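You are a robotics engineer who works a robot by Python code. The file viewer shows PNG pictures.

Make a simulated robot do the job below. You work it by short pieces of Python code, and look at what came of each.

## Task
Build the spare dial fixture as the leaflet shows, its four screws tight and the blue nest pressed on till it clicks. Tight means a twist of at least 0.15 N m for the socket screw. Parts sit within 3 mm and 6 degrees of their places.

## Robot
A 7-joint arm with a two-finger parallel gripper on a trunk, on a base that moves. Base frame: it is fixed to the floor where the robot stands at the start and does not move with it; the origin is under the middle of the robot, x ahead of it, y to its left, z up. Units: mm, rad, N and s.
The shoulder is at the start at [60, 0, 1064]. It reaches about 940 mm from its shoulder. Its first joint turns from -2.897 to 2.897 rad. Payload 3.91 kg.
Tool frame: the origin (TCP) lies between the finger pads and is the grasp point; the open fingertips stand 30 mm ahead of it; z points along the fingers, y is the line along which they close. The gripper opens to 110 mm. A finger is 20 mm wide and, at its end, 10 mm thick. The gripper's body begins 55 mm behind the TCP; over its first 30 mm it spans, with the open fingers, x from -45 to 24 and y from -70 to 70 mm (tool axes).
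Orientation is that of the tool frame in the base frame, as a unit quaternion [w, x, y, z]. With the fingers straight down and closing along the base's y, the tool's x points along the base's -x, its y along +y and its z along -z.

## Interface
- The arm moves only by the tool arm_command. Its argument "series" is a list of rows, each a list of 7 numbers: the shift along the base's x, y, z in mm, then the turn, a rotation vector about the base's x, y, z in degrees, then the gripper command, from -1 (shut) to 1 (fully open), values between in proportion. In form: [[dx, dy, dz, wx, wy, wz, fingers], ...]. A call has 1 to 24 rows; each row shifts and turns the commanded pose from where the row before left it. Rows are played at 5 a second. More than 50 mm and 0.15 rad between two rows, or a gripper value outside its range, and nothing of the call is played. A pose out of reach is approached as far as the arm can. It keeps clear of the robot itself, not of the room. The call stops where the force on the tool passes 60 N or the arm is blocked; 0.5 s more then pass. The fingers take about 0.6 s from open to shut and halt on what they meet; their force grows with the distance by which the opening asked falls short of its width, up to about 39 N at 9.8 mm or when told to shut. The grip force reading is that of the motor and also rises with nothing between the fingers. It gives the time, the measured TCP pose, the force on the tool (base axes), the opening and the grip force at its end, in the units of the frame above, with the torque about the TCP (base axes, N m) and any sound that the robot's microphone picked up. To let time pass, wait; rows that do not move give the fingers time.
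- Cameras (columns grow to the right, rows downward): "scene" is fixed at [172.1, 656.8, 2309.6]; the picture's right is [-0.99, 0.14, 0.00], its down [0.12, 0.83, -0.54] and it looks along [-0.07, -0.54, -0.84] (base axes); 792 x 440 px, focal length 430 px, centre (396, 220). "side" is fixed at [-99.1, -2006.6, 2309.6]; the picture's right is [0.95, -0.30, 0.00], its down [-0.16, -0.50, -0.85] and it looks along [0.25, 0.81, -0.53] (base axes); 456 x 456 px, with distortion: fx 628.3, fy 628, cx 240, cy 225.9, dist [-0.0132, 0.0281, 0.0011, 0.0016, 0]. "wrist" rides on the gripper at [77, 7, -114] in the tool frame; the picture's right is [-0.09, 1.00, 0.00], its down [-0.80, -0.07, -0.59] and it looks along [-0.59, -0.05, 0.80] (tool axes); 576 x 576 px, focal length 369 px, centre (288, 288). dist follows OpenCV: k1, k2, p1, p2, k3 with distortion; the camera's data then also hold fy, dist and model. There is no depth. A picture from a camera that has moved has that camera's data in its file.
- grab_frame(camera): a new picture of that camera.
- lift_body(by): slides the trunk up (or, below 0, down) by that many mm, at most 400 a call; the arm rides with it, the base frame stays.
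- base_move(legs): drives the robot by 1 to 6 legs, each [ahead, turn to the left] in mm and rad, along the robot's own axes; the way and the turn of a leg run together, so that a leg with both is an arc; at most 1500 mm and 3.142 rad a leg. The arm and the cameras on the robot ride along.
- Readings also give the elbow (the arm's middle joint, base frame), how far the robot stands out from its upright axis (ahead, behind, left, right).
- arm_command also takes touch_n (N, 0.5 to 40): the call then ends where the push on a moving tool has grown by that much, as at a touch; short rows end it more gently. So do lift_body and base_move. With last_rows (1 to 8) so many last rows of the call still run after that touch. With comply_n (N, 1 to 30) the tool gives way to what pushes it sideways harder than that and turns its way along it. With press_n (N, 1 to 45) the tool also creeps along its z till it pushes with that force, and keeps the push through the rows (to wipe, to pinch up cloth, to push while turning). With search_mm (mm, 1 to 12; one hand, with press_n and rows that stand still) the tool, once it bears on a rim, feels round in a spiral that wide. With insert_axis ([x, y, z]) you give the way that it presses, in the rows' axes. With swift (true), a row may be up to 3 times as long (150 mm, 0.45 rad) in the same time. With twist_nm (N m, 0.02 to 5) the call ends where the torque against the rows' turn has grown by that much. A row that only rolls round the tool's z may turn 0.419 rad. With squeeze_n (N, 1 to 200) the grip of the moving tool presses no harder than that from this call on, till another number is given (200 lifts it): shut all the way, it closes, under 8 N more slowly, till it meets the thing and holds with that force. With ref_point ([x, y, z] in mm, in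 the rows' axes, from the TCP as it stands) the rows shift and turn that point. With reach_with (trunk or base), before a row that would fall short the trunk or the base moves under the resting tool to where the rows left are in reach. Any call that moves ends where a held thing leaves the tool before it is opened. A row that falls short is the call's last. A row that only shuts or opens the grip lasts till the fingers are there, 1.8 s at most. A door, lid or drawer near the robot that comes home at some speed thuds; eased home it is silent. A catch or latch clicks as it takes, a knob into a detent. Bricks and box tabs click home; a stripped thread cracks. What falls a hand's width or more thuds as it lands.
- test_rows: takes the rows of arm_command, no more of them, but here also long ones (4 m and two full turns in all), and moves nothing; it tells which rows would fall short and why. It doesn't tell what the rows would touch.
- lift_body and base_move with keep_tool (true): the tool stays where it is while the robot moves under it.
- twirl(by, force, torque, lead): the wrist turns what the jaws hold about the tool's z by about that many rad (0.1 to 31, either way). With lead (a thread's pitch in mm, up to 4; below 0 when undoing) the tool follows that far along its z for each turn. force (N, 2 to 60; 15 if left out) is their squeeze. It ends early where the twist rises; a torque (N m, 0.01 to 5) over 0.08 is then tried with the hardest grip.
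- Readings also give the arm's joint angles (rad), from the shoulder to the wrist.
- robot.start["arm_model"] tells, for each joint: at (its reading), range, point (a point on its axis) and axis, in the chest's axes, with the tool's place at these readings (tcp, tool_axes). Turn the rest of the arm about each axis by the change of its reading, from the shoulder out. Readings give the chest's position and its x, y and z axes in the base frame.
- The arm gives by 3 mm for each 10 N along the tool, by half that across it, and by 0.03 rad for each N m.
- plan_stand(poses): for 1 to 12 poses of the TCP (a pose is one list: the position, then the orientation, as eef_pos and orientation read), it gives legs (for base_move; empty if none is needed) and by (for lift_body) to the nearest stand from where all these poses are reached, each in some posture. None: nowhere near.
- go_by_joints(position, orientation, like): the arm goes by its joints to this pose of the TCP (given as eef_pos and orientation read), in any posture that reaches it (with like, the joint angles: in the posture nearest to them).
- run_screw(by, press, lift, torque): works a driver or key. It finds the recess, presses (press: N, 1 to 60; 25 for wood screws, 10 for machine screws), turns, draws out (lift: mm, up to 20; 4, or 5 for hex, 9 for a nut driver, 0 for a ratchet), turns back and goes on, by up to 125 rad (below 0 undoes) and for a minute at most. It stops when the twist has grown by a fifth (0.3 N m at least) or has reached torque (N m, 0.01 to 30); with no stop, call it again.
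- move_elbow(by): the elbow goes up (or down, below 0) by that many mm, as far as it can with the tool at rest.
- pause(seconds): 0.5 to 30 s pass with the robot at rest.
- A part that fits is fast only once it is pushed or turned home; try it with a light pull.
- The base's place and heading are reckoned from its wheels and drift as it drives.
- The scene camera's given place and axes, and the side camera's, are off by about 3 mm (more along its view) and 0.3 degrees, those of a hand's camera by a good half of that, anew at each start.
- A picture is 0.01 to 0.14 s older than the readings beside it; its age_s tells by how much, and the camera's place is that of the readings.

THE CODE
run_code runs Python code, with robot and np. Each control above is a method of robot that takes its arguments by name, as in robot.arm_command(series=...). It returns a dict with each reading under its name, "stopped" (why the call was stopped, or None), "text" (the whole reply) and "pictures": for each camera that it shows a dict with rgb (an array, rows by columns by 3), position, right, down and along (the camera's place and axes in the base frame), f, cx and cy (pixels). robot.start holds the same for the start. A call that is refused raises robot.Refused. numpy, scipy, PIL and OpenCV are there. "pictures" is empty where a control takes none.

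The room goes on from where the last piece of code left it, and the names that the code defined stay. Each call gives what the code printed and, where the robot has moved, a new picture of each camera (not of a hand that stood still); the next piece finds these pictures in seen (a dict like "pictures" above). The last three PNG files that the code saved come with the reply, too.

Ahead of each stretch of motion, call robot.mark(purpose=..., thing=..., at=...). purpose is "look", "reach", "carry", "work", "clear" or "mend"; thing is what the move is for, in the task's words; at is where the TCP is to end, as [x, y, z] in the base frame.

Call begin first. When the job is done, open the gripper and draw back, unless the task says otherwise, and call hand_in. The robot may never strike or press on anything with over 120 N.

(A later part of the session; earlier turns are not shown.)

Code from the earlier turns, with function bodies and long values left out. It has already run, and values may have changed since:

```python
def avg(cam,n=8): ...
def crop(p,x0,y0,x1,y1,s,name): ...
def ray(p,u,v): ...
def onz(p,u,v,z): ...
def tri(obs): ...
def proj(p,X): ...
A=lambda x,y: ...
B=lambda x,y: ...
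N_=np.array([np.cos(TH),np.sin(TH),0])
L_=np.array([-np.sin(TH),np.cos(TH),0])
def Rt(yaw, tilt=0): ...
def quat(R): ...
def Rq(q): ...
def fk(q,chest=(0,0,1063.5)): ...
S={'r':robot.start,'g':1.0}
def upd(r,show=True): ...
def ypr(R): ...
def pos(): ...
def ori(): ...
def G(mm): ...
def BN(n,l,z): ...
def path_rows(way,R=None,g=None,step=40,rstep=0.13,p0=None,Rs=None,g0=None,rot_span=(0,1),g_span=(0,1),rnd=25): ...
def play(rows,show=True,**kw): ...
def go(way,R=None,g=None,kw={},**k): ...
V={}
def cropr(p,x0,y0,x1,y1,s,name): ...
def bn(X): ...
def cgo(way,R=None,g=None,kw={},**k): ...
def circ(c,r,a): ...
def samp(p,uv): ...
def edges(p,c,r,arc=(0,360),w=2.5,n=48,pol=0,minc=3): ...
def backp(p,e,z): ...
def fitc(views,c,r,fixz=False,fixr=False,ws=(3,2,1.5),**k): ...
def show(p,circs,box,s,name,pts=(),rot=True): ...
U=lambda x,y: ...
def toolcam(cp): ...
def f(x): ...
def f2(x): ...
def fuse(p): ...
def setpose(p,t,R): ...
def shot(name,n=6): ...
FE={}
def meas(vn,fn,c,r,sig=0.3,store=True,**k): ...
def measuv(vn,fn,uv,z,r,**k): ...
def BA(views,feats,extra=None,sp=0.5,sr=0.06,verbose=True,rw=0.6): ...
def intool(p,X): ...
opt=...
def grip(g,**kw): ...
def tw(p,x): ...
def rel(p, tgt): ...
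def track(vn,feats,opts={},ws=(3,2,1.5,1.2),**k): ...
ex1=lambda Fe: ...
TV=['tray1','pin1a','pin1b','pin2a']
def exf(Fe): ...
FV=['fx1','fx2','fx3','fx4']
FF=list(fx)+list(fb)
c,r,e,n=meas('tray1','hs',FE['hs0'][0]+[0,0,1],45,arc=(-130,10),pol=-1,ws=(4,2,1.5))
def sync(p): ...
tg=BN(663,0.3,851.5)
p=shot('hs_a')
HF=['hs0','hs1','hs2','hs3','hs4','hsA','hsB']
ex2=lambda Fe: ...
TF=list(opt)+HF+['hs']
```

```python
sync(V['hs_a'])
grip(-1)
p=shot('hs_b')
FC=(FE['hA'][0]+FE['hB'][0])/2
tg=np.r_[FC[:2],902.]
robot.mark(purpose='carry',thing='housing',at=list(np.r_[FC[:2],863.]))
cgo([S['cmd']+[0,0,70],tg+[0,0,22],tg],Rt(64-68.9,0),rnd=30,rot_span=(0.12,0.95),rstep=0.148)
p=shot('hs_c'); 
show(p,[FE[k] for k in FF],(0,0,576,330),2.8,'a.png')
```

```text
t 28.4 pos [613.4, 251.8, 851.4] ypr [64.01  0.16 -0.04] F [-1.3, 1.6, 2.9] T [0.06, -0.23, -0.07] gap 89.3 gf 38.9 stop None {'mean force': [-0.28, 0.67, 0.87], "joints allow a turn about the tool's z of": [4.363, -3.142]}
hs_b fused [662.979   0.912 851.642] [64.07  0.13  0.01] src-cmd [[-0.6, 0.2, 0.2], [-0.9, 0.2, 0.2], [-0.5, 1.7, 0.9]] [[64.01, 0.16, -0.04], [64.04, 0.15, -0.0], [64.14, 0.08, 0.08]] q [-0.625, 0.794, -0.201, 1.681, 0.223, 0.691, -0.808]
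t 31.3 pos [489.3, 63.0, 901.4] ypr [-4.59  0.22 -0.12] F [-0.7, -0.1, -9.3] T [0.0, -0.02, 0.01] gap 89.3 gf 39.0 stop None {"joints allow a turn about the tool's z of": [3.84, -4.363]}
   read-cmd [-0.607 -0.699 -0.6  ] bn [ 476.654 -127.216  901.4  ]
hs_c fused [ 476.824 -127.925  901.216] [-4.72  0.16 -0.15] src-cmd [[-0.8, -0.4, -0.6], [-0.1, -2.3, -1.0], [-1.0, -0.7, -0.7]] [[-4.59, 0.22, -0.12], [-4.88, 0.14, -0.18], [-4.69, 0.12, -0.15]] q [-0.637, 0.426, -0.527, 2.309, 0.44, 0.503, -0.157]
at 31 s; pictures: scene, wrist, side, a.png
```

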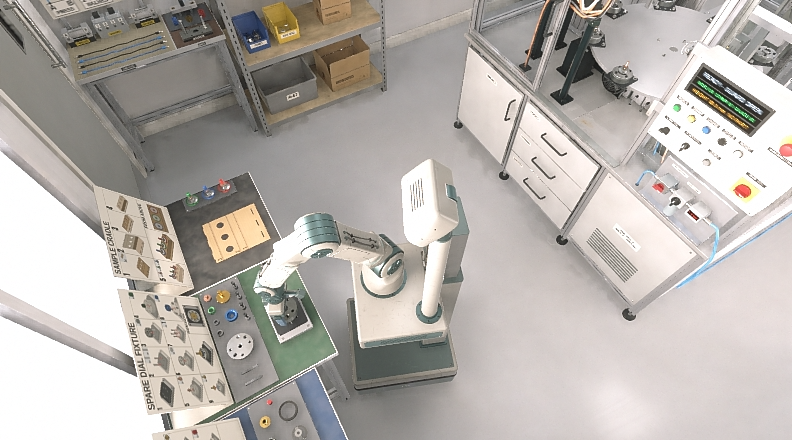

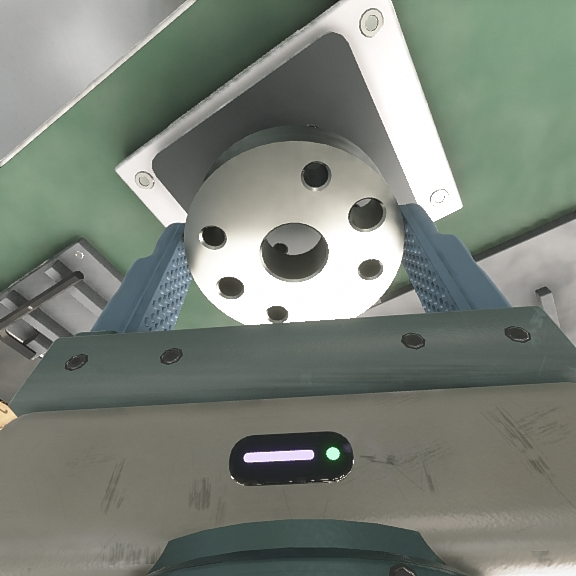

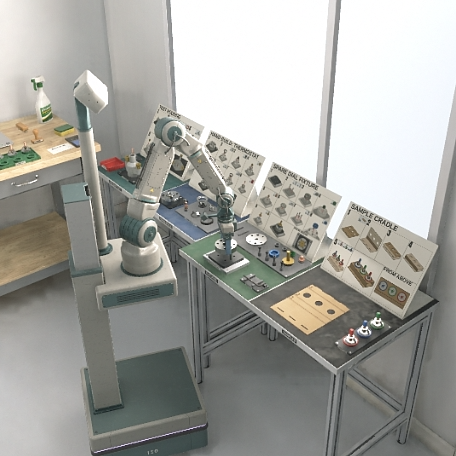

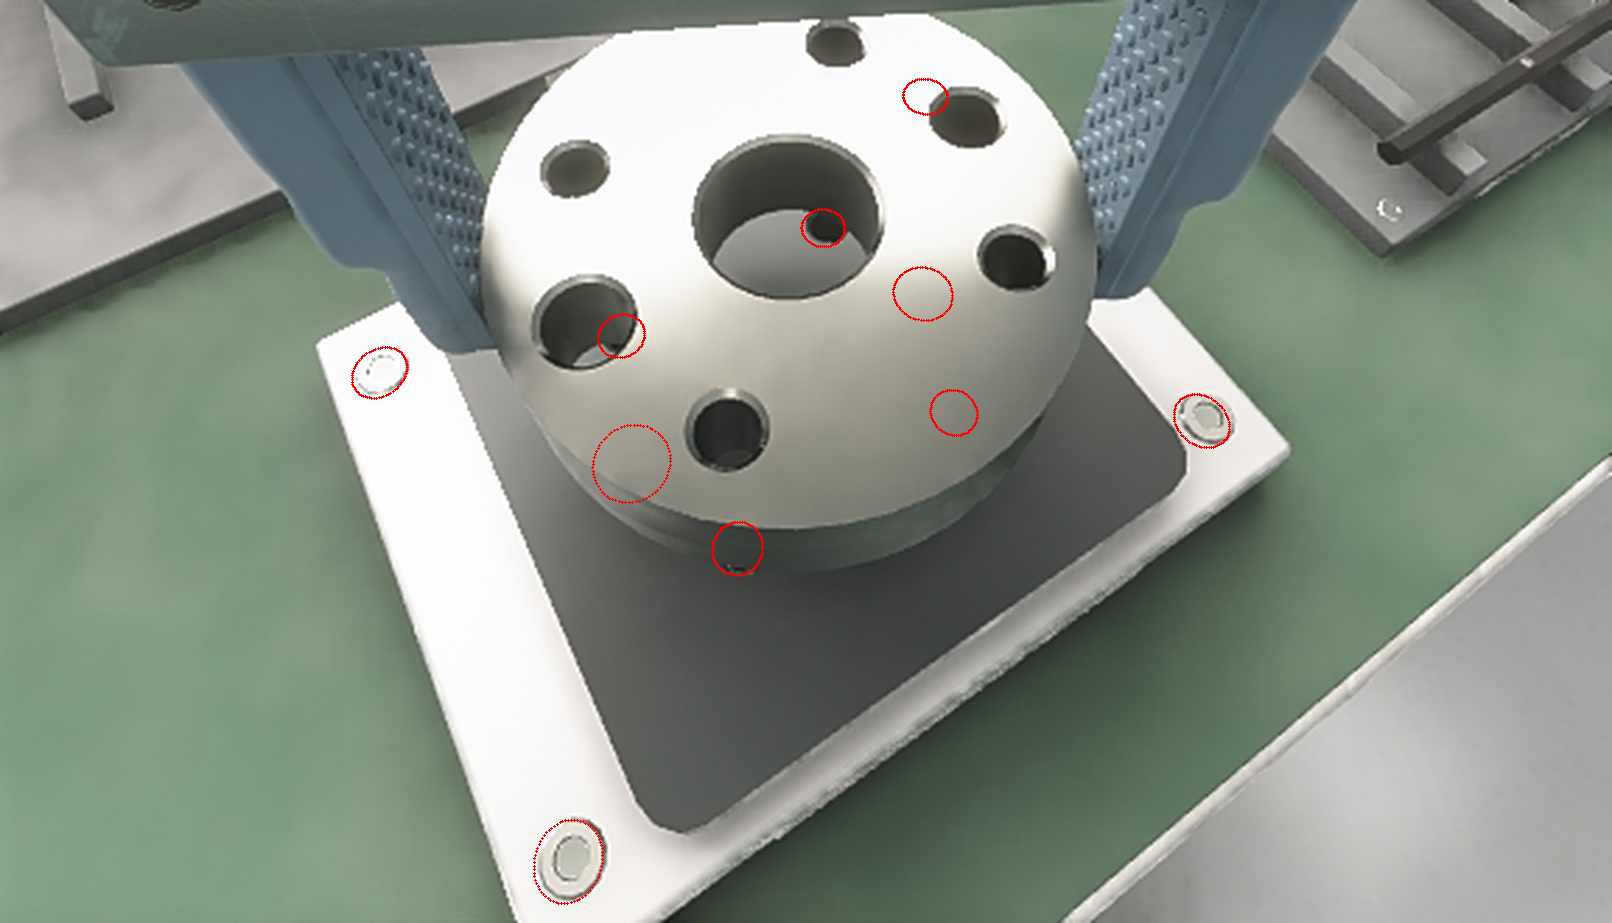

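```python
p=V['hs_c']; track('hs_c',['b1','b2','b4'],pol=1); FV.append('hs_c'); BA(FV,FF,exf)
def disc(p,c,ang,rs,arc=(0,360)):
    c1,r1,e,E=fitc([p],c,45,fixz=True,ws=(4,2,1.5),n=120,arc=arc); print('rim',bn(c1),r1,e); out={'rim':(c1,r1)}
    for k,(da,rr,r) in rs.items():
        a=np.radians(ang+da); h=c1+rr*(np.cos(a)*N_+np.sin(a)*L_)
        h,r_,e,E=fitc([p],h,r,fixz=True,fixr=True,ws=(1.6,1.2,1.0),pol=1); out[k]=(h,r_); d=bn(h-c1)
        print(k,bn(h),round(e,2),len(E[0]),'rad',round(np.hypot(*d[:2]),2),'ang',round((np.degrees(np.arctan2(d[1],d[0]))-da)%360,2))
    return out
HP={'A':(0,33,7.4),'B':(180,33,6.4),'s1':(45,33.5,5.5),'s2':(135,33.5,5.5),'s3':(225,33.5,5.5),'s4':(315,33.5,5.5),'c':(0,0,14.4)}
o=disc(p,tw(p,[0,0,12.4]),89.6,HP)
print('err A',bn(FE['hA'][0]-o['A'][0]),'err B',bn(FE['hB'][0]-o['B'][0]))
show(p,list(o.values())+[FE[k] for k in('b1','b2','b4')],(100,0,500,330),4,'a.png')
```

```text
drop b2 43 4.557357752967111
fx1 [478.355 -94.686 928.186] d [-0.192 -0.075  0.205] [-0.013 -0.002  0.038]
fx2 [478.665 -94.582 891.032] d [ 0.031 -0.258 -0.369] [0.013 0.006 0.002]
fx3 [477.486 -93.668 871.988] d [-0.129 -0.306  0.258] [-0.018 -0.002 -0.005]
fx4 [ 476.74  -162.069  888.891] d [0.152 0.093 0.209] [ 0.002 -0.011 -0.047]
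fx5 [ 477.771 -159.717  871.002] d [0.152 0.01  0.182] [0.02  0.006 0.008]
hs_c [ 476.822 -127.349  900.751] d [-0.002  0.576 -0.465] [-0.     0.01  -0.002]
hA [477.691 -93.864 827.234] 7.16 sz 0.78 [0.0]
hB [ 477.215 -159.944  827.234] 6.0 sz 0.75 [0.12, 0.08, 0.06]
h1 [ 454.309 -103.047  827.157] 4.44 sz 0.76 [0.25, 0.52, 0.46, 0.44, 0.18]
h2 [ 453.775 -150.223  827.298] 4.43 sz 0.76 [0.52, 0.1, 0.11, 0.2, 0.27]
h3 [ 501.06  -150.929  827.231] 4.6 sz 0.78 [0.05, 0.07, 0.1]
b1 [430.182 -57.322 815.313] 5.44 sz 0.84 [0.2, 0.15, 0.2, 0.18, 0.15, 0.18]
b2 [ 428.731 -195.491  815.309] 5.47 sz 0.84 [0.09, 0.13, 0.11, 0.15, 0.21]
b3 [ 525.018 -196.646  815.315] 5.52 sz 0.84 [0.1, 0.14, 0.05]
b4 [526.525 -58.305 815.318] 5.52 sz 0.84 [0.1, 0.27, 0.03, 0.27]
h4 [ 501.546 -103.413  827.232] 4.62 sz 0.78 [0.07, 0.06]
rim [ 476.693 -127.404  888.352] 44.836881206082595 0.08631299754024369
A [476.606 -94.443 888.352] 0.14 48 rad 32.96 ang 90.15
B [ 476.512 -160.243  888.352] 0.2 46 rad 32.84 ang 89.68
s1 [ 453.131 -103.626  888.352] 0.03 46 rad 33.48 ang 89.74
s2 [ 452.951 -150.812  888.352] 0.04 40 rad 33.34 ang 89.59
s3 [ 500.17  -151.19   888.352] 0.1 38 rad 33.42 ang 89.63
s4 [ 500.192 -103.789  888.352] 0.13 48 rad 33.32 ang 90.14
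c [ 476.54  -127.296  888.352] 0.14 48 rad 0.19 ang 144.69
err A [  1.085   0.579 -61.118] err B [  0.703   0.299 -61.118]
at 31 s; pictures: a.png
```

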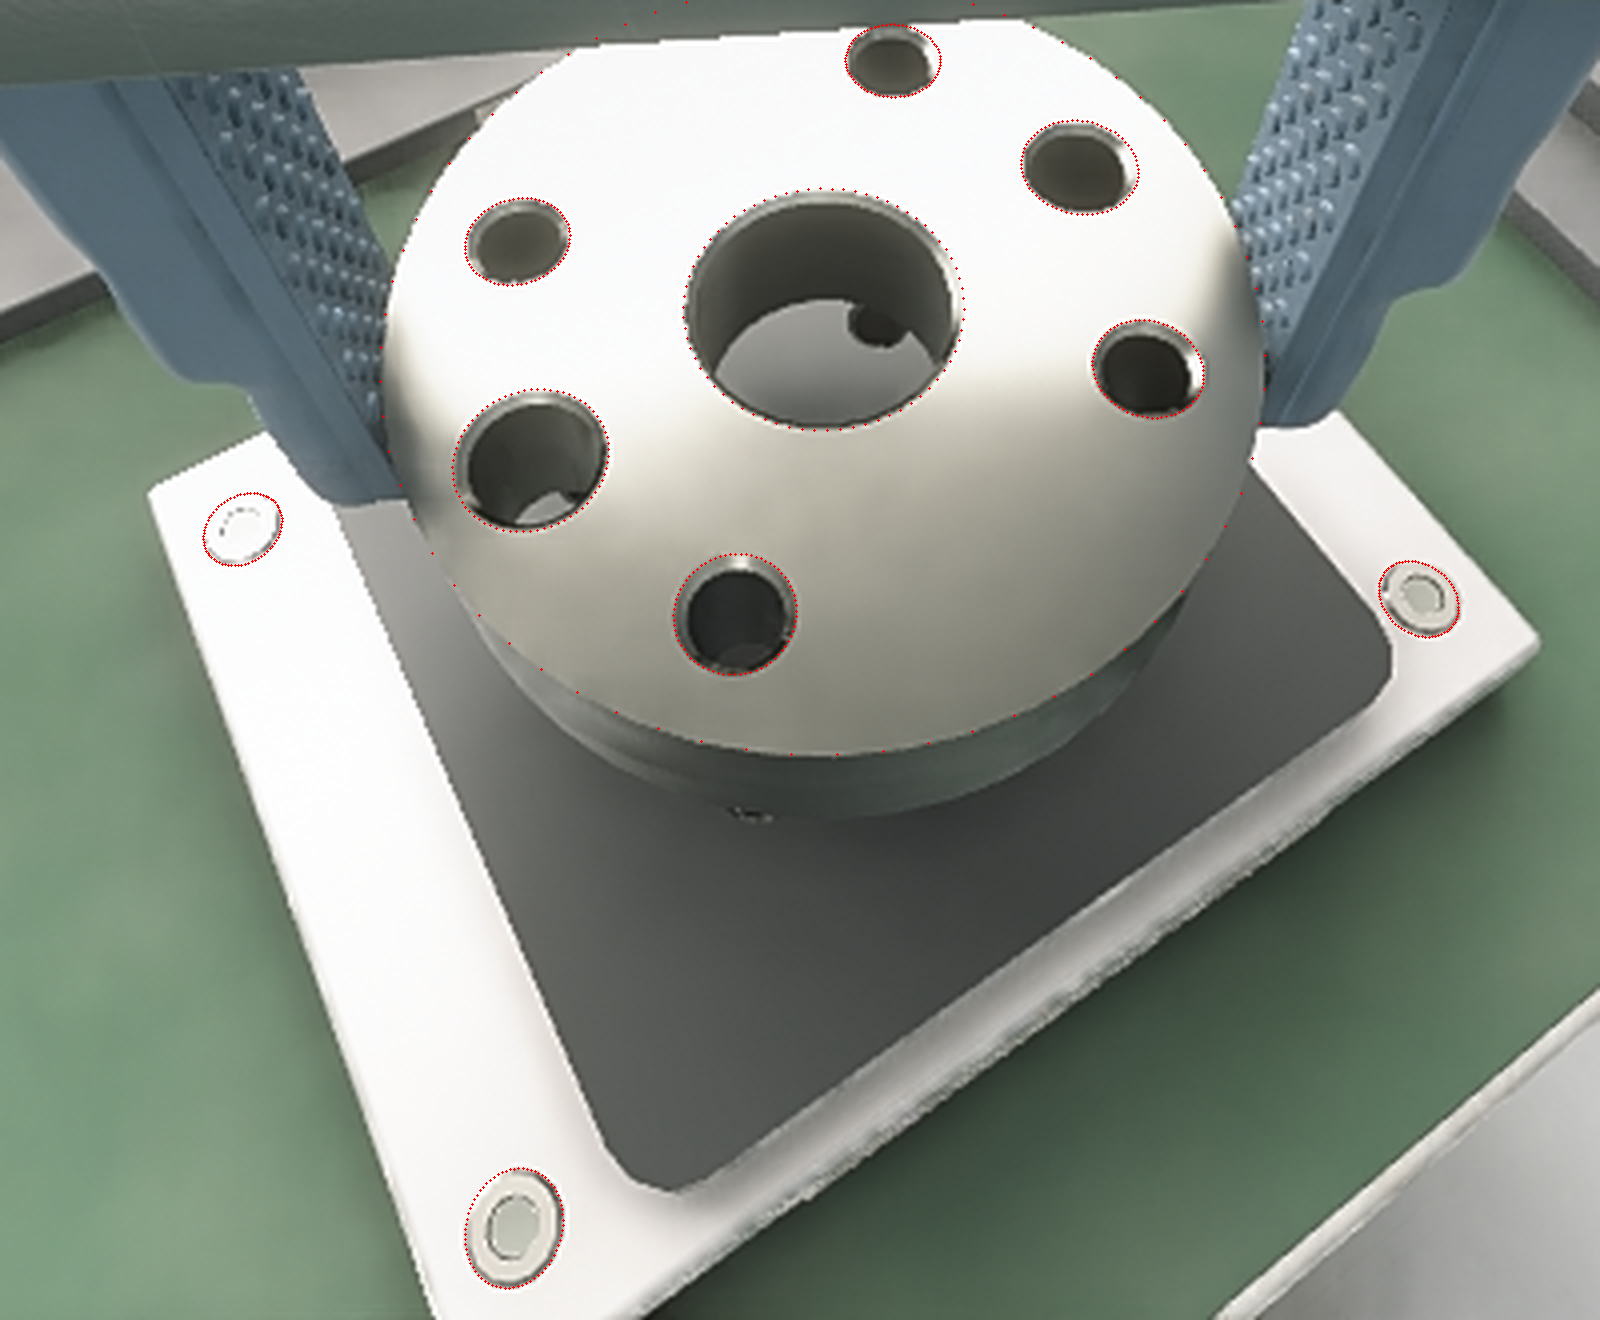

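```python
sync(V['hs_c'])
c=S['cmd']+BN(0.7,0.5,0)
r=cgo([c+[0,0,-3],c+[0,0,-43]],Rt(-5.0,0),step=5,rnd=1,rot_span=(0,0.06),kw=dict(touch_n=14))
p=shot('hs_d'); track('hs_d',['b1','b2','b4'],pol=1); FV.append('hs_d'); BA(FV,FF,exf,verbose=False); print(bn(p['t']))
o=disc(p,tw(p,[0,0,12.4]),89.6,HP)
show(p,list(o.values())+[FE[k] for k in('b1','b2','b4')],(60,0,520,330),3.5,'a.png')
```

```text
t 34.0 pos [490.1, 63.8, 863.1] ypr [-5.04 -0.11  0.01] F [-1.2, -1.7, -8.7] T [-0.07, 0.02, -0.02] gap 89.3 gf 38.6 stop stopped in row 10: the force on the tool changed by as much as was asked; the commanded pose now lies on the row's line, as far along as the tool got {"joints allow a turn about the tool's z of": [3.84, -4.363], 'stopped in row 10': "the force on the tool changed by as much as was asked; the commanded pose now lies on the row's line, as far along as the tool got"}
   read-cmd [0. 0. 0.] bn [ 477.698 -126.779  863.1  ]
hs_d fused [ 477.077 -126.975  863.575] [-5.05 -0.1  -0.  ] src-cmd [[0.0, 0.0, 0.0], [-0.3, -0.2, 0.7], [-1.5, -0.4, 0.7]] [[-5.04, -0.11, 0.01], [-5.08, -0.0, -0.01], [-5.03, -0.18, -0.0]] q [-0.567, 0.517, -0.443, 2.32, 0.567, 0.405, -0.265]
[ 477.601 -126.33   863.61 ]
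rim [ 477.508 -126.241  851.21 ] 44.770299272016835 0.06737967018015922
A [477.77  -93.461 851.21 ] 0.12 47 rad 32.78 ang 89.54
B [ 477.277 -159.215  851.21 ] 0.11 37 rad 32.98 ang 89.6
s1 [ 454.161 -102.5    851.21 ] 0.03 45 rad 33.3 ang 89.52
s2 [ 453.689 -149.611  851.21 ] 0.04 41 rad 33.37 ang 89.45
s3 [ 500.964 -150.177  851.21 ] 0.13 43 rad 33.51 ang 89.42
s4 [ 501.284 -102.916  851.21 ] 0.11 48 rad 33.31 ang 89.45
c [ 477.452 -126.265  851.21 ] 0.16 48 rad 0.06 ang 203.11
at 34 s; pictures: scene, wrist, side, a.png
```

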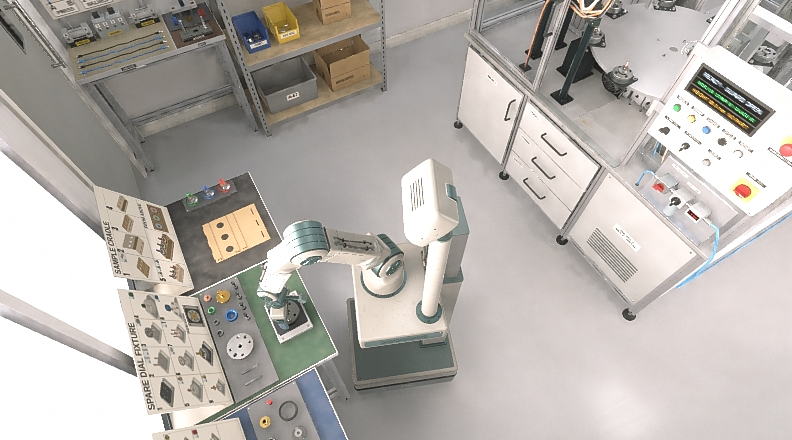

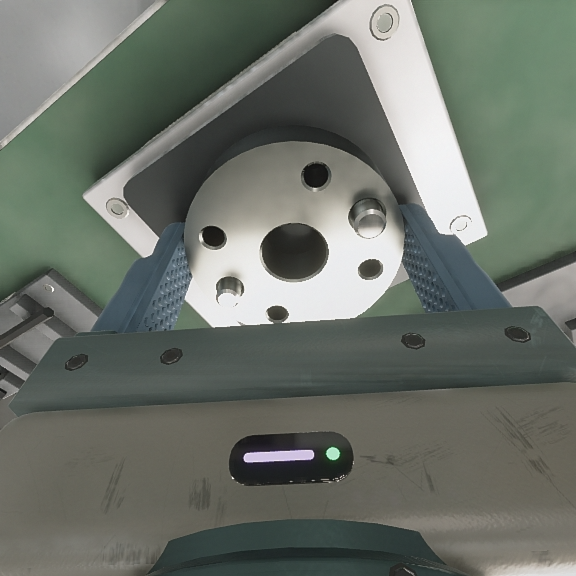

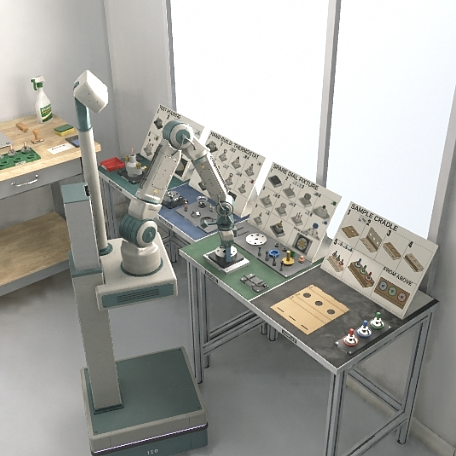

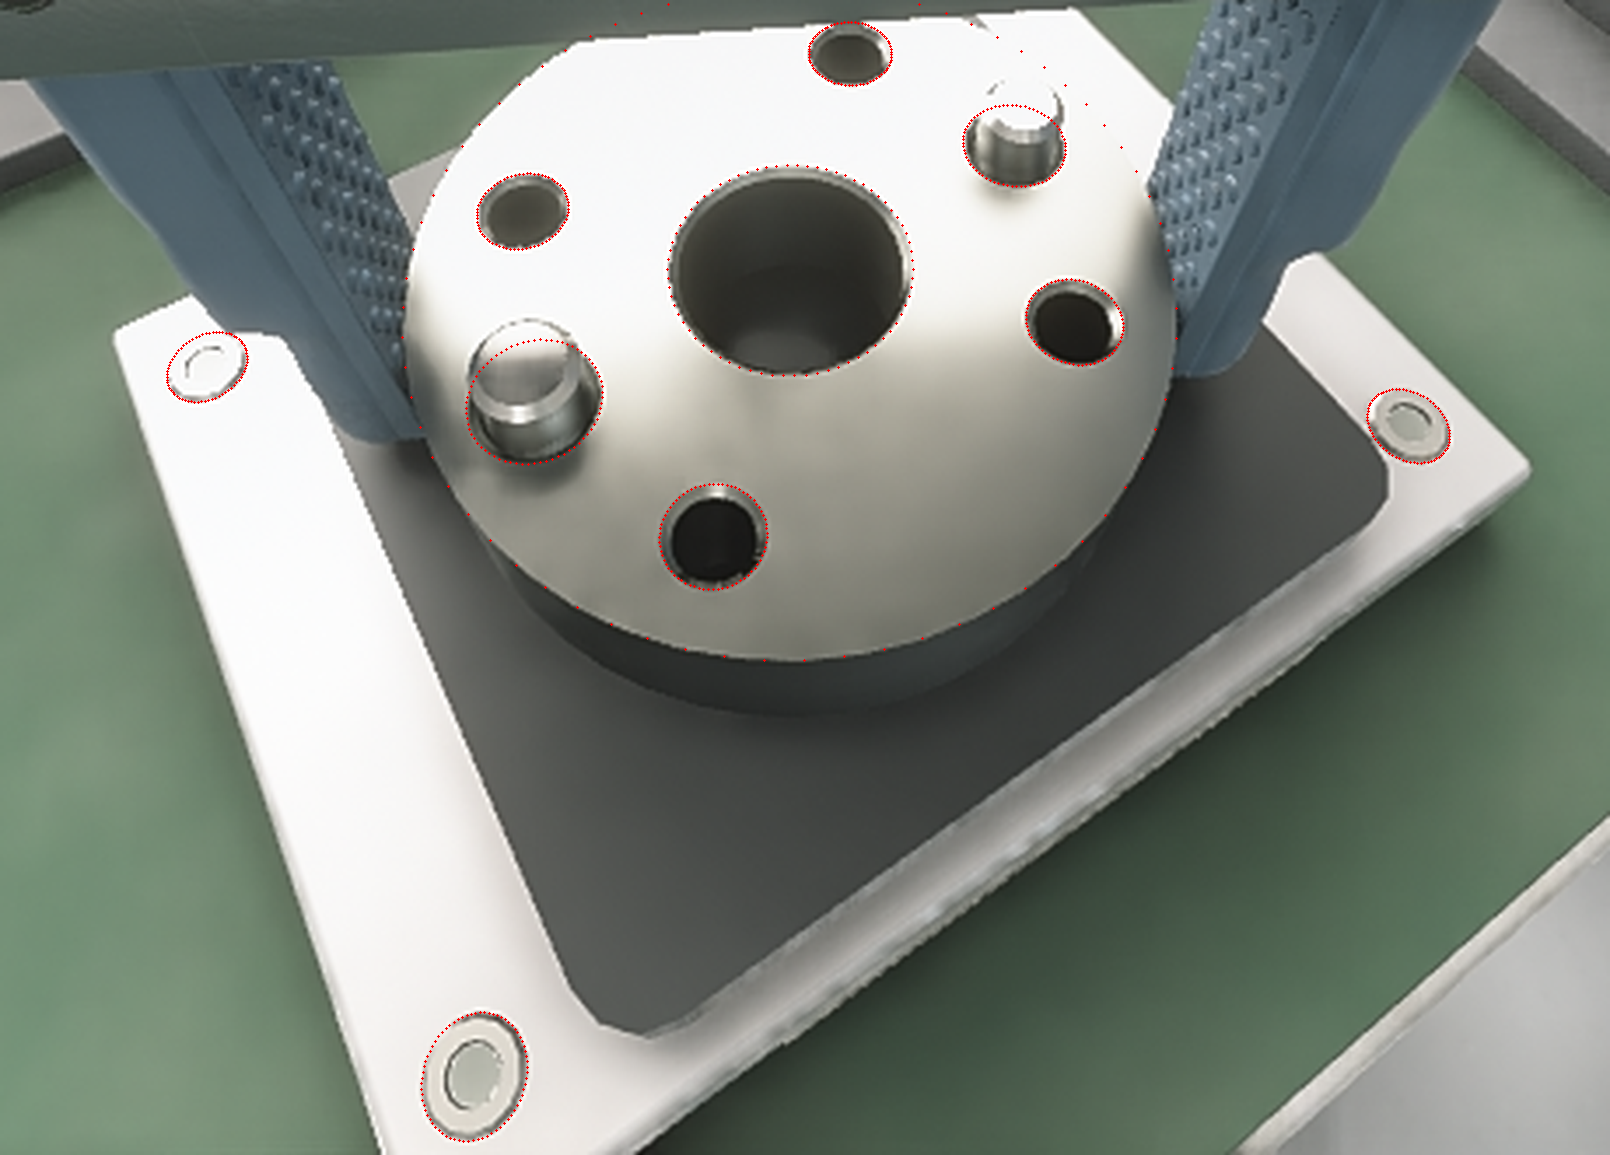

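```python
FC=BN(477.5,-126.6,0)
vs=[V[k] for k in('tray1','pin1a','pin1b','pin2a')]
def mfit(vs,c,r,**k):
    c,r,e,E=fitc(vs,c,r,**k); print(bn(c),round(r,2),round(e,2),[len(x) for x in E]); return c,r
sp_in=mfit(vs,BN(708.7,-284.5,825),9.0,arc=(110,250))
sp_out=mfit(vs,BN(708.7,-284.5,825),12,arc=(-110,40))
sp_bot=mfit(vs,BN(708.7,-284.5,809),12,arc=(80,230),fixz=True)
v3=[V[k] for k in('tray1','pin1a','pin2a')]
pl_top=mfit(v3,BN(708,-339.7,835),5.1,pol=-1)
pl_fl=mfit(v3,BN(708,-339.7,821),12.7,pol=-1)
gd=mfit(v3,BN(655,-313.7,823.5),24.6,arc=(-150,20))
print(bn(tri([(V['tray1'],*U(1316,461)),(V['pin2a'],576-1567/2.8,290-398/2.8)])[0]))
show(V['pin2a'],[sp_in,sp_out,sp_bot,pl_top,pl_fl,gd],(30,170,240,280),7,'a.png')
show(V['pin1a'],[sp_in,sp_out,sp_bot,pl_top,pl_fl,gd],(0,160,210,270),7,'b.png')
cropr(V['pin1b'],60,195,160,275,12,'c.png')
```

```text
[ 708.88  -284.538  823.84 ] 9.0 0.07 [48, 48, 48, 48]
[ 709.025 -284.753  822.082] 11.79 0.1 [48, 48, 48, 48]
[ 709.528 -285.434  809.   ] 12.41 0.15 [48, 48, 48, 48]
[ 708.059 -339.835  835.345] 5.05 0.12 [48, 48, 48]
[ 707.991 -339.699  821.276] 12.62 0.16 [44, 42, 42]
[ 655.105 -313.842  823.729] 24.64 0.12 [42, 23, 47]
[ 654.693 -313.425  868.371]
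at 34 s; pictures: a.png, b.png, c.png
```

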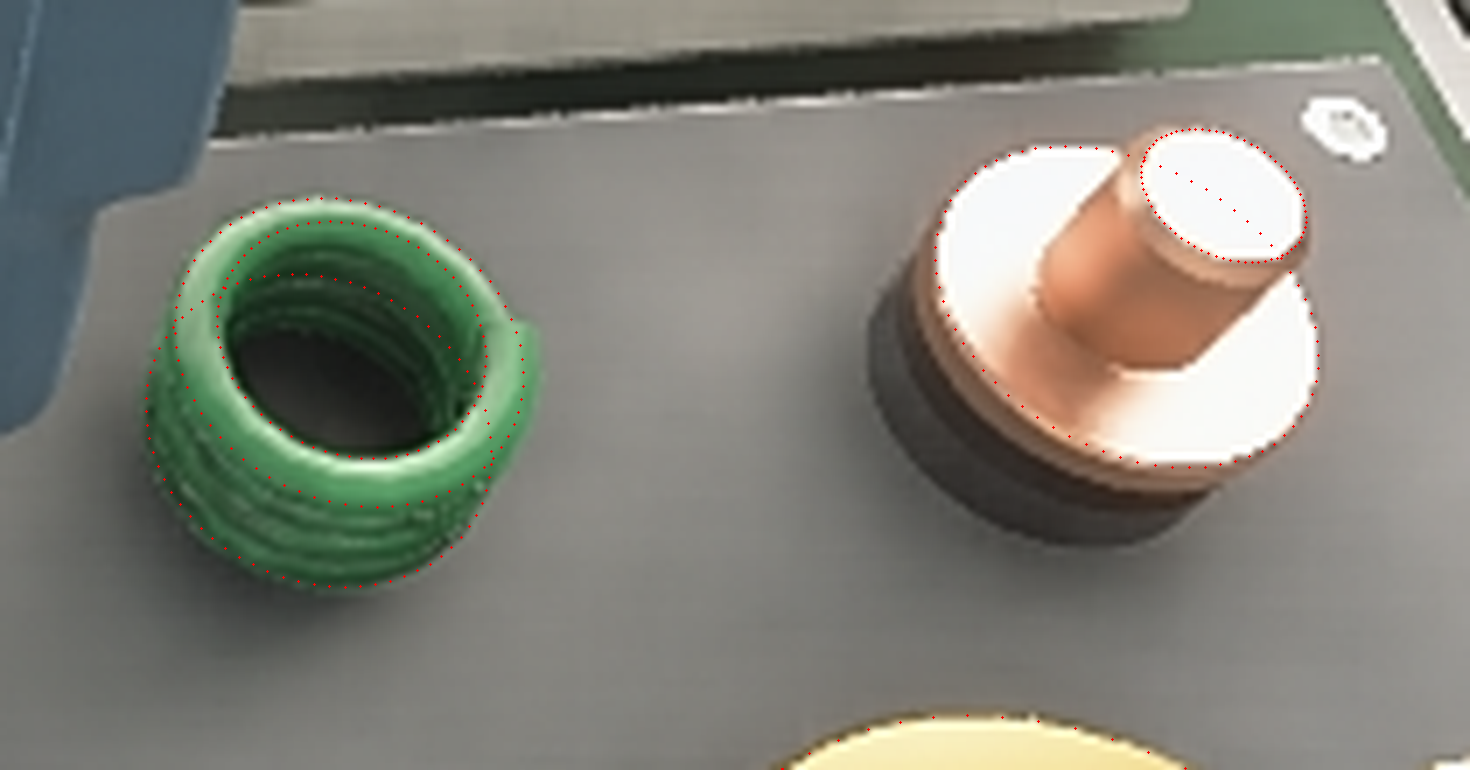

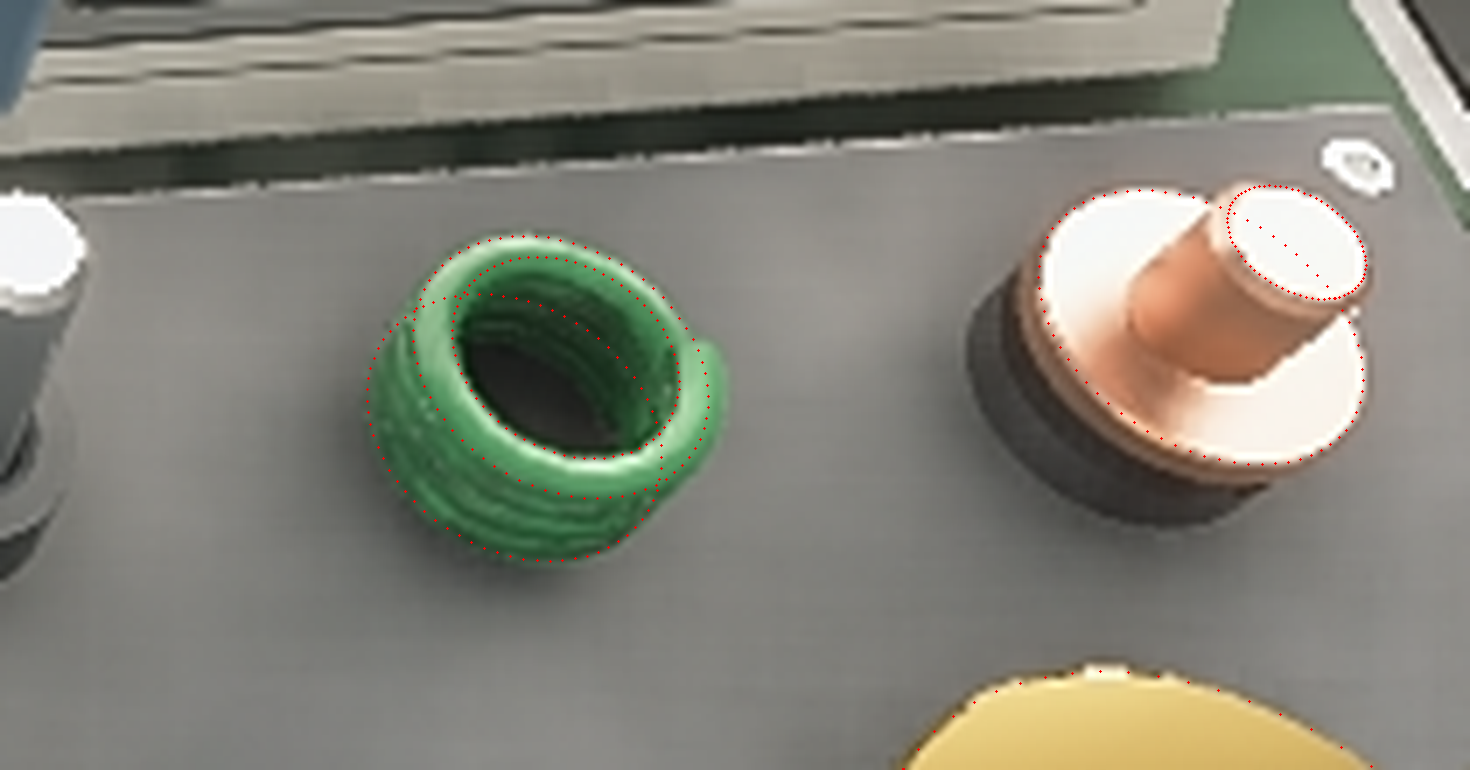

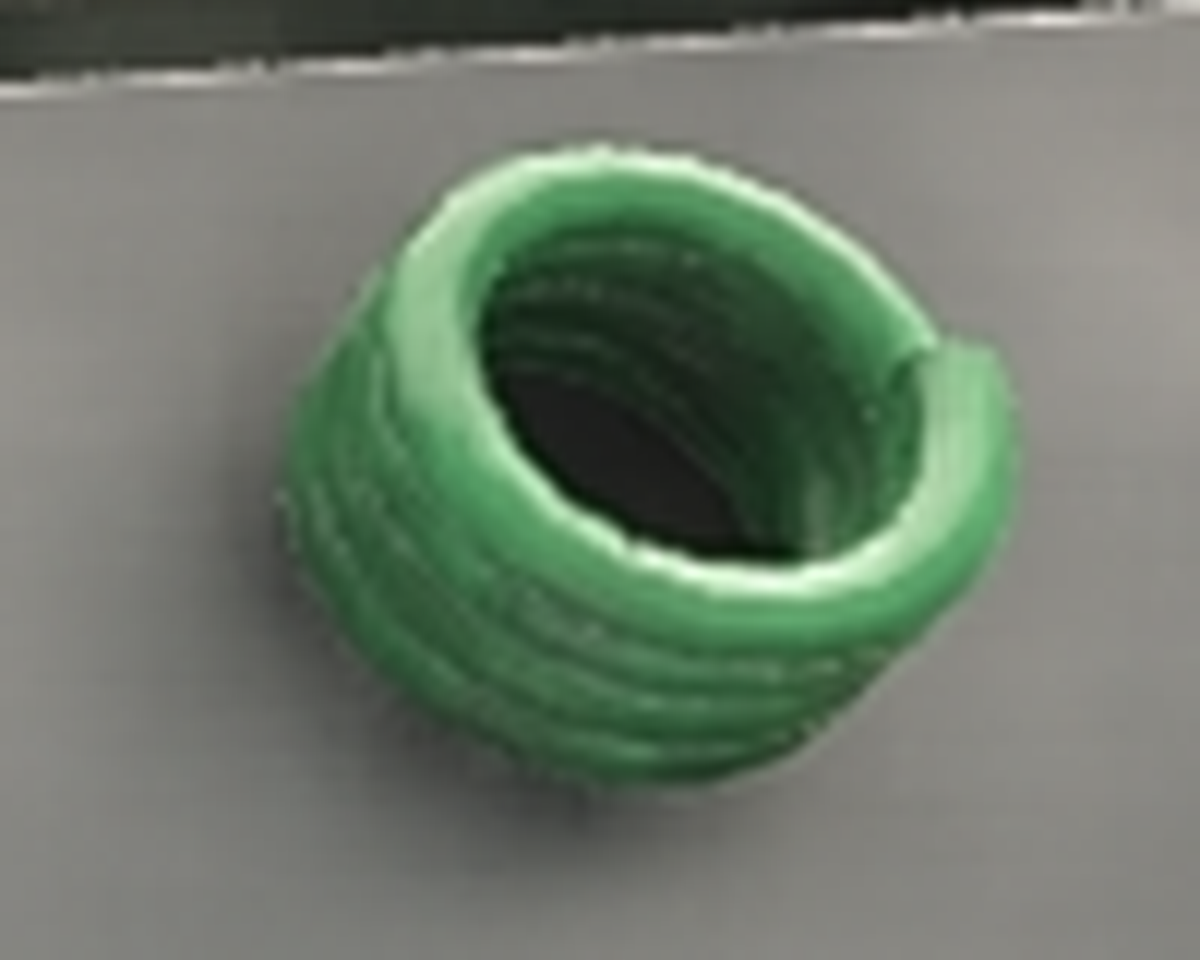

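```python
sync(V['hs_d'])
robot.mark(purpose='clear',thing='housing',at=list(S['cmd']+[0,0,40]))
grip(G(104))
tg=BN(709,-284.8,847.5)
robot.mark(purpose='reach',thing='green spring',at=list(tg))
cgo([S['cmd']+[0,0,58],tg+[0,0,74],tg],Rt(22,0),G(38),rnd=28,rot_span=(0.1,0.8),g_span=(0.15,0.55),rstep=0.148)
p=shot('sp_a')
FE['pltop']=pl_top;FE['plfl']=pl_fl; opt.update(pltop=dict(pol=-1),plfl=dict(pol=-1)); opt['blue']={}; opt['cover']=dict(pol=-1)
for v in('tray1','pin1a','pin2a'): track(v,['pltop','plfl','bolt'],opt)
track('sp_a',['blue','bluehole','pltop','plfl','bolt'],opt)
TV.append('sp_a'); TF+=['pltop','plfl']; BA(TV,TF,ex2,verbose=False); print(bn(p['t']),[(k,bn(FE[k][0])) for k in('blue','bluehole','pltop','plfl','bolt')])
vs.append(p)
sp_in=mfit(vs,*sp_in,arc=(110,250)); sp_out=mfit(vs,*sp_out,arc=(-110,40)); print(intool(p,sp_in[0]),intool(p,sp_out[0]))
show(p,[sp_in,sp_out,sp_bot]+[FE[k] for k in('blue','bluehole','pltop','plfl','bolt')],(60,0,520,330),3.5,'a.png')
```

```text
t 34.5 pos [490.5, 65.5, 863.9] ypr [-5.04 -0.23  0.01] F [0.4, 0.0, 0.4] T [0.04, 0.03, -0.03] gap 103.5 gf 0.0 stop None {'mean force': [-0.27, -0.24, -2.32], "joints allow a turn about the tool's z of": [3.84, -4.363]}
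t 37.4 pos [761.8, 6.4, 846.9] ypr [22.01 -0.27  0.18] F [0.8, -0.1, 0.1] T [0.0, -0.01, -0.02] gap 38.0 gf 0.1 stop None {"joints allow a turn about the tool's z of": [4.014, -3.142]}
   read-cmd [-2.245  1.127 -0.6  ] bn [ 707.35  -282.906  846.9  ]
sp_a fused [ 707.477 -282.965  846.693] [22.02 -0.26  0.12] src-cmd [[-1.6, 1.9, -0.6], [-1.7, 1.2, -1.3], [-1.2, 2.5, -0.5]] [[22.01, -0.27, 0.18], [21.97, -0.19, 0.14], [22.09, -0.31, 0.04]] q [-0.225, 1.011, -0.384, 1.286, 0.415, 0.92, -0.63]
[ 708.032 -283.146  846.876] [('blue', array([ 653.147, -232.137,  820.944])), ('bluehole', array([ 653.151, -232.165,  809.964])), ('pltop', array([ 707.83 , -339.684,  835.414])), ('plfl', array([ 707.974, -339.809,  821.064])), ('bolt', array([ 727.913, -373.253,  807.401]))]
[ 708.719 -284.533  823.679] 8.95 0.07 [48, 48, 48, 48, 48]
[ 708.733 -284.483  822.499] 11.7 0.1 [48, 48, 48, 48, 48]
[-0.588 -1.43  23.197] [-0.596 -1.383 24.377]
at 37 s; pictures: scene, wrist, side, a.png
```

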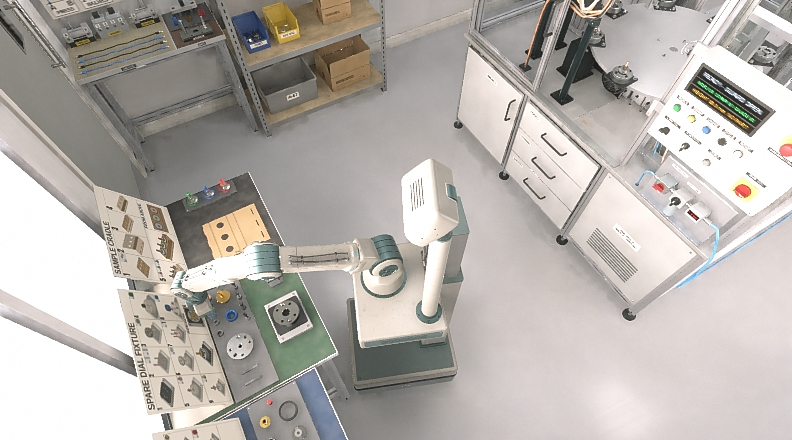

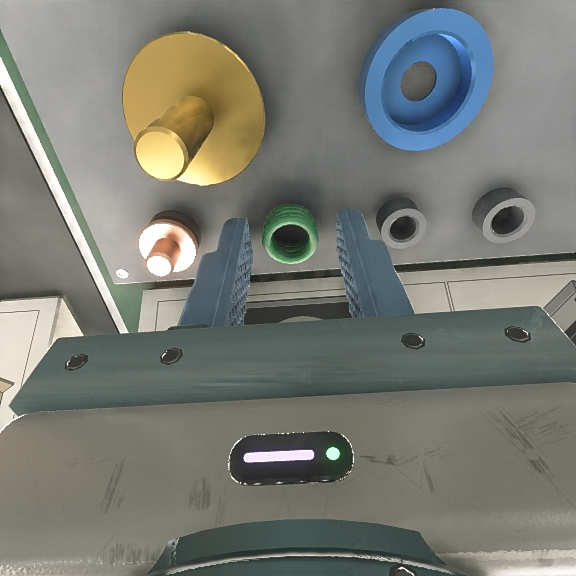

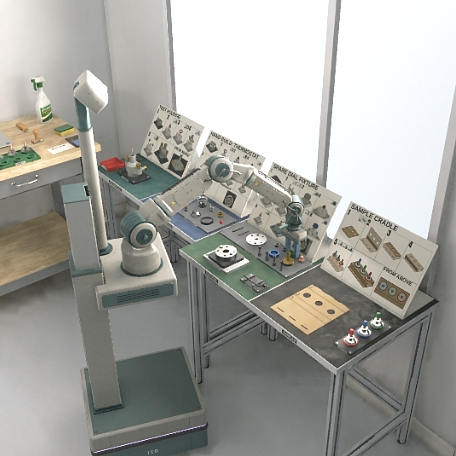

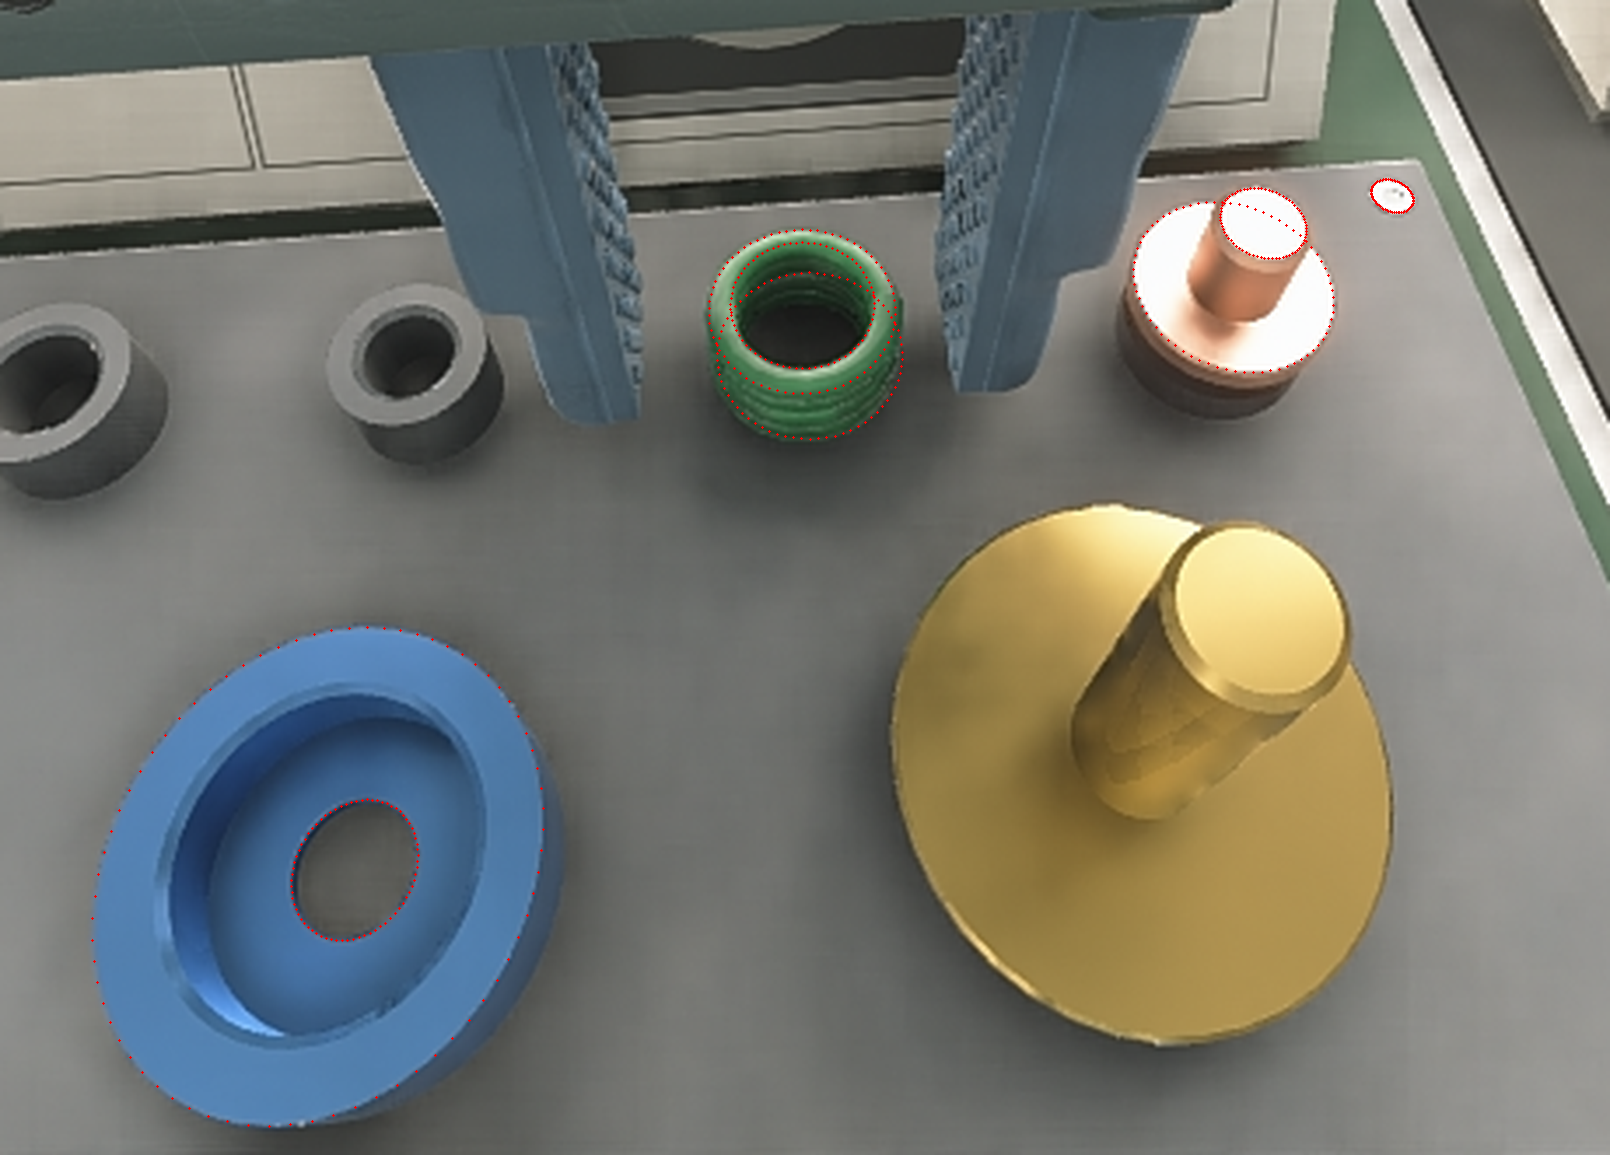

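```python
sync(V['sp_a'])
cgo(S['cmd']+BN(0.6,-1.4,0),g=G(29)); grip(G(19))
tg=FC+[0,0,896]
robot.mark(purpose='carry',thing='green spring',at=list(FC+[0,0,883]))
cgo([S['cmd']+[0,0,76],tg+[0,0,24],tg],Rt(-20,0),rnd=28,rot_span=(0.2,0.95),rstep=0.148)
p=shot('sp_b'); track('sp_b',['b1','b2','b3','b4'],pol=1); FV.append('sp_b'); BA(FV,FF,exf,verbose=False); print(bn(p['t']))
o=disc(p,FC+[0,0,851],89.6,{k:HP[k] for k in('s1','s3','c')})
si=mfit([p],tw(p,[0,0,23.2]),8.95,arc=(70,210),fixz=True); so=mfit([p],tw(p,[0,0,24.4]),11.7,arc=(-100,0),fixz=True)
print(intool(p,si[0]),intool(p,so[0]),intool(p,o['rim'][0]))
show(p,list(o.values())+[si,so]+[FE[k] for k in('b1','b2','b3','b4')],(60,0,520,330),3.5,'a.png')
```

```text
t 38.1 pos [763.0, 5.9, 845.2] ypr [22.01 -0.27  0.18] F [0.0, -0.5, 0.6] T [-0.04, 0.02, -0.05] gap 28.7 gf 0.1 stop None {"joints allow a turn about the tool's z of": [4.014, -3.142]}
   read-cmd [-0.607  0.531 -1.676] bn [ 708.271 -283.824  845.2  ]
t 38.7 pos [763.1, 5.9, 845.0] ypr [22.01 -0.13  0.09] F [-1.1, -0.3, -0.2] T [0.01, -0.01, 0.0] gap 24.2 gf 20.6 stop None {'mean force': [-0.09, 0.09, 0.22], "joints allow a turn about the tool's z of": [4.014, -3.142]}
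t 41.4 pos [488.5, 63.2, 896.5] ypr [-20.15   0.13   0.09] F [-0.7, 0.7, -0.2] T [-0.03, -0.01, -0.03] gap 24.2 gf 19.7 stop None {"joints allow a turn about the tool's z of": [3.665, -4.538]}
   read-cmd [-1.349 -0.691  0.5  ] bn [ 475.99  -126.728  896.5  ]
sp_b fused [ 475.653 -126.603  896.195] [-20.19   0.14   0.08] src-cmd [[-1.5, -0.1, 0.5], [-1.8, -0.2, -0.8], [-2.2, 0.4, 0.8]] [[-20.15, 0.13, 0.09], [-20.24, 0.17, 0.14], [-20.19, 0.12, 0.02]] q [-0.696, 0.457, -0.599, 2.313, 0.545, 0.508, 0.012]
[ 476.417 -126.985  895.843]
rim [ 477.66 -126.19  851.  ] 44.932219246150545 0.0525384247766425
s1 [ 454.255 -102.316  851.   ] 0.04 25 rad 33.43 ang 89.43
s3 [ 500.904 -150.196  851.   ] 0.12 42 rad 33.42 ang 89.08
c [ 477.647 -126.147  851.   ] 0.08 34 rad 0.04 ang 106.29
[ 476.628 -127.072  872.643] 8.75 0.05 [48]
[ 475.521 -127.068  871.443] 11.78 0.1 [48]
[-0.271  0.039 23.199] [ 0.546 -0.709 24.4  ] [-0.488  1.348 44.845]
at 41 s; pictures: scene, wrist, side, a.png
```

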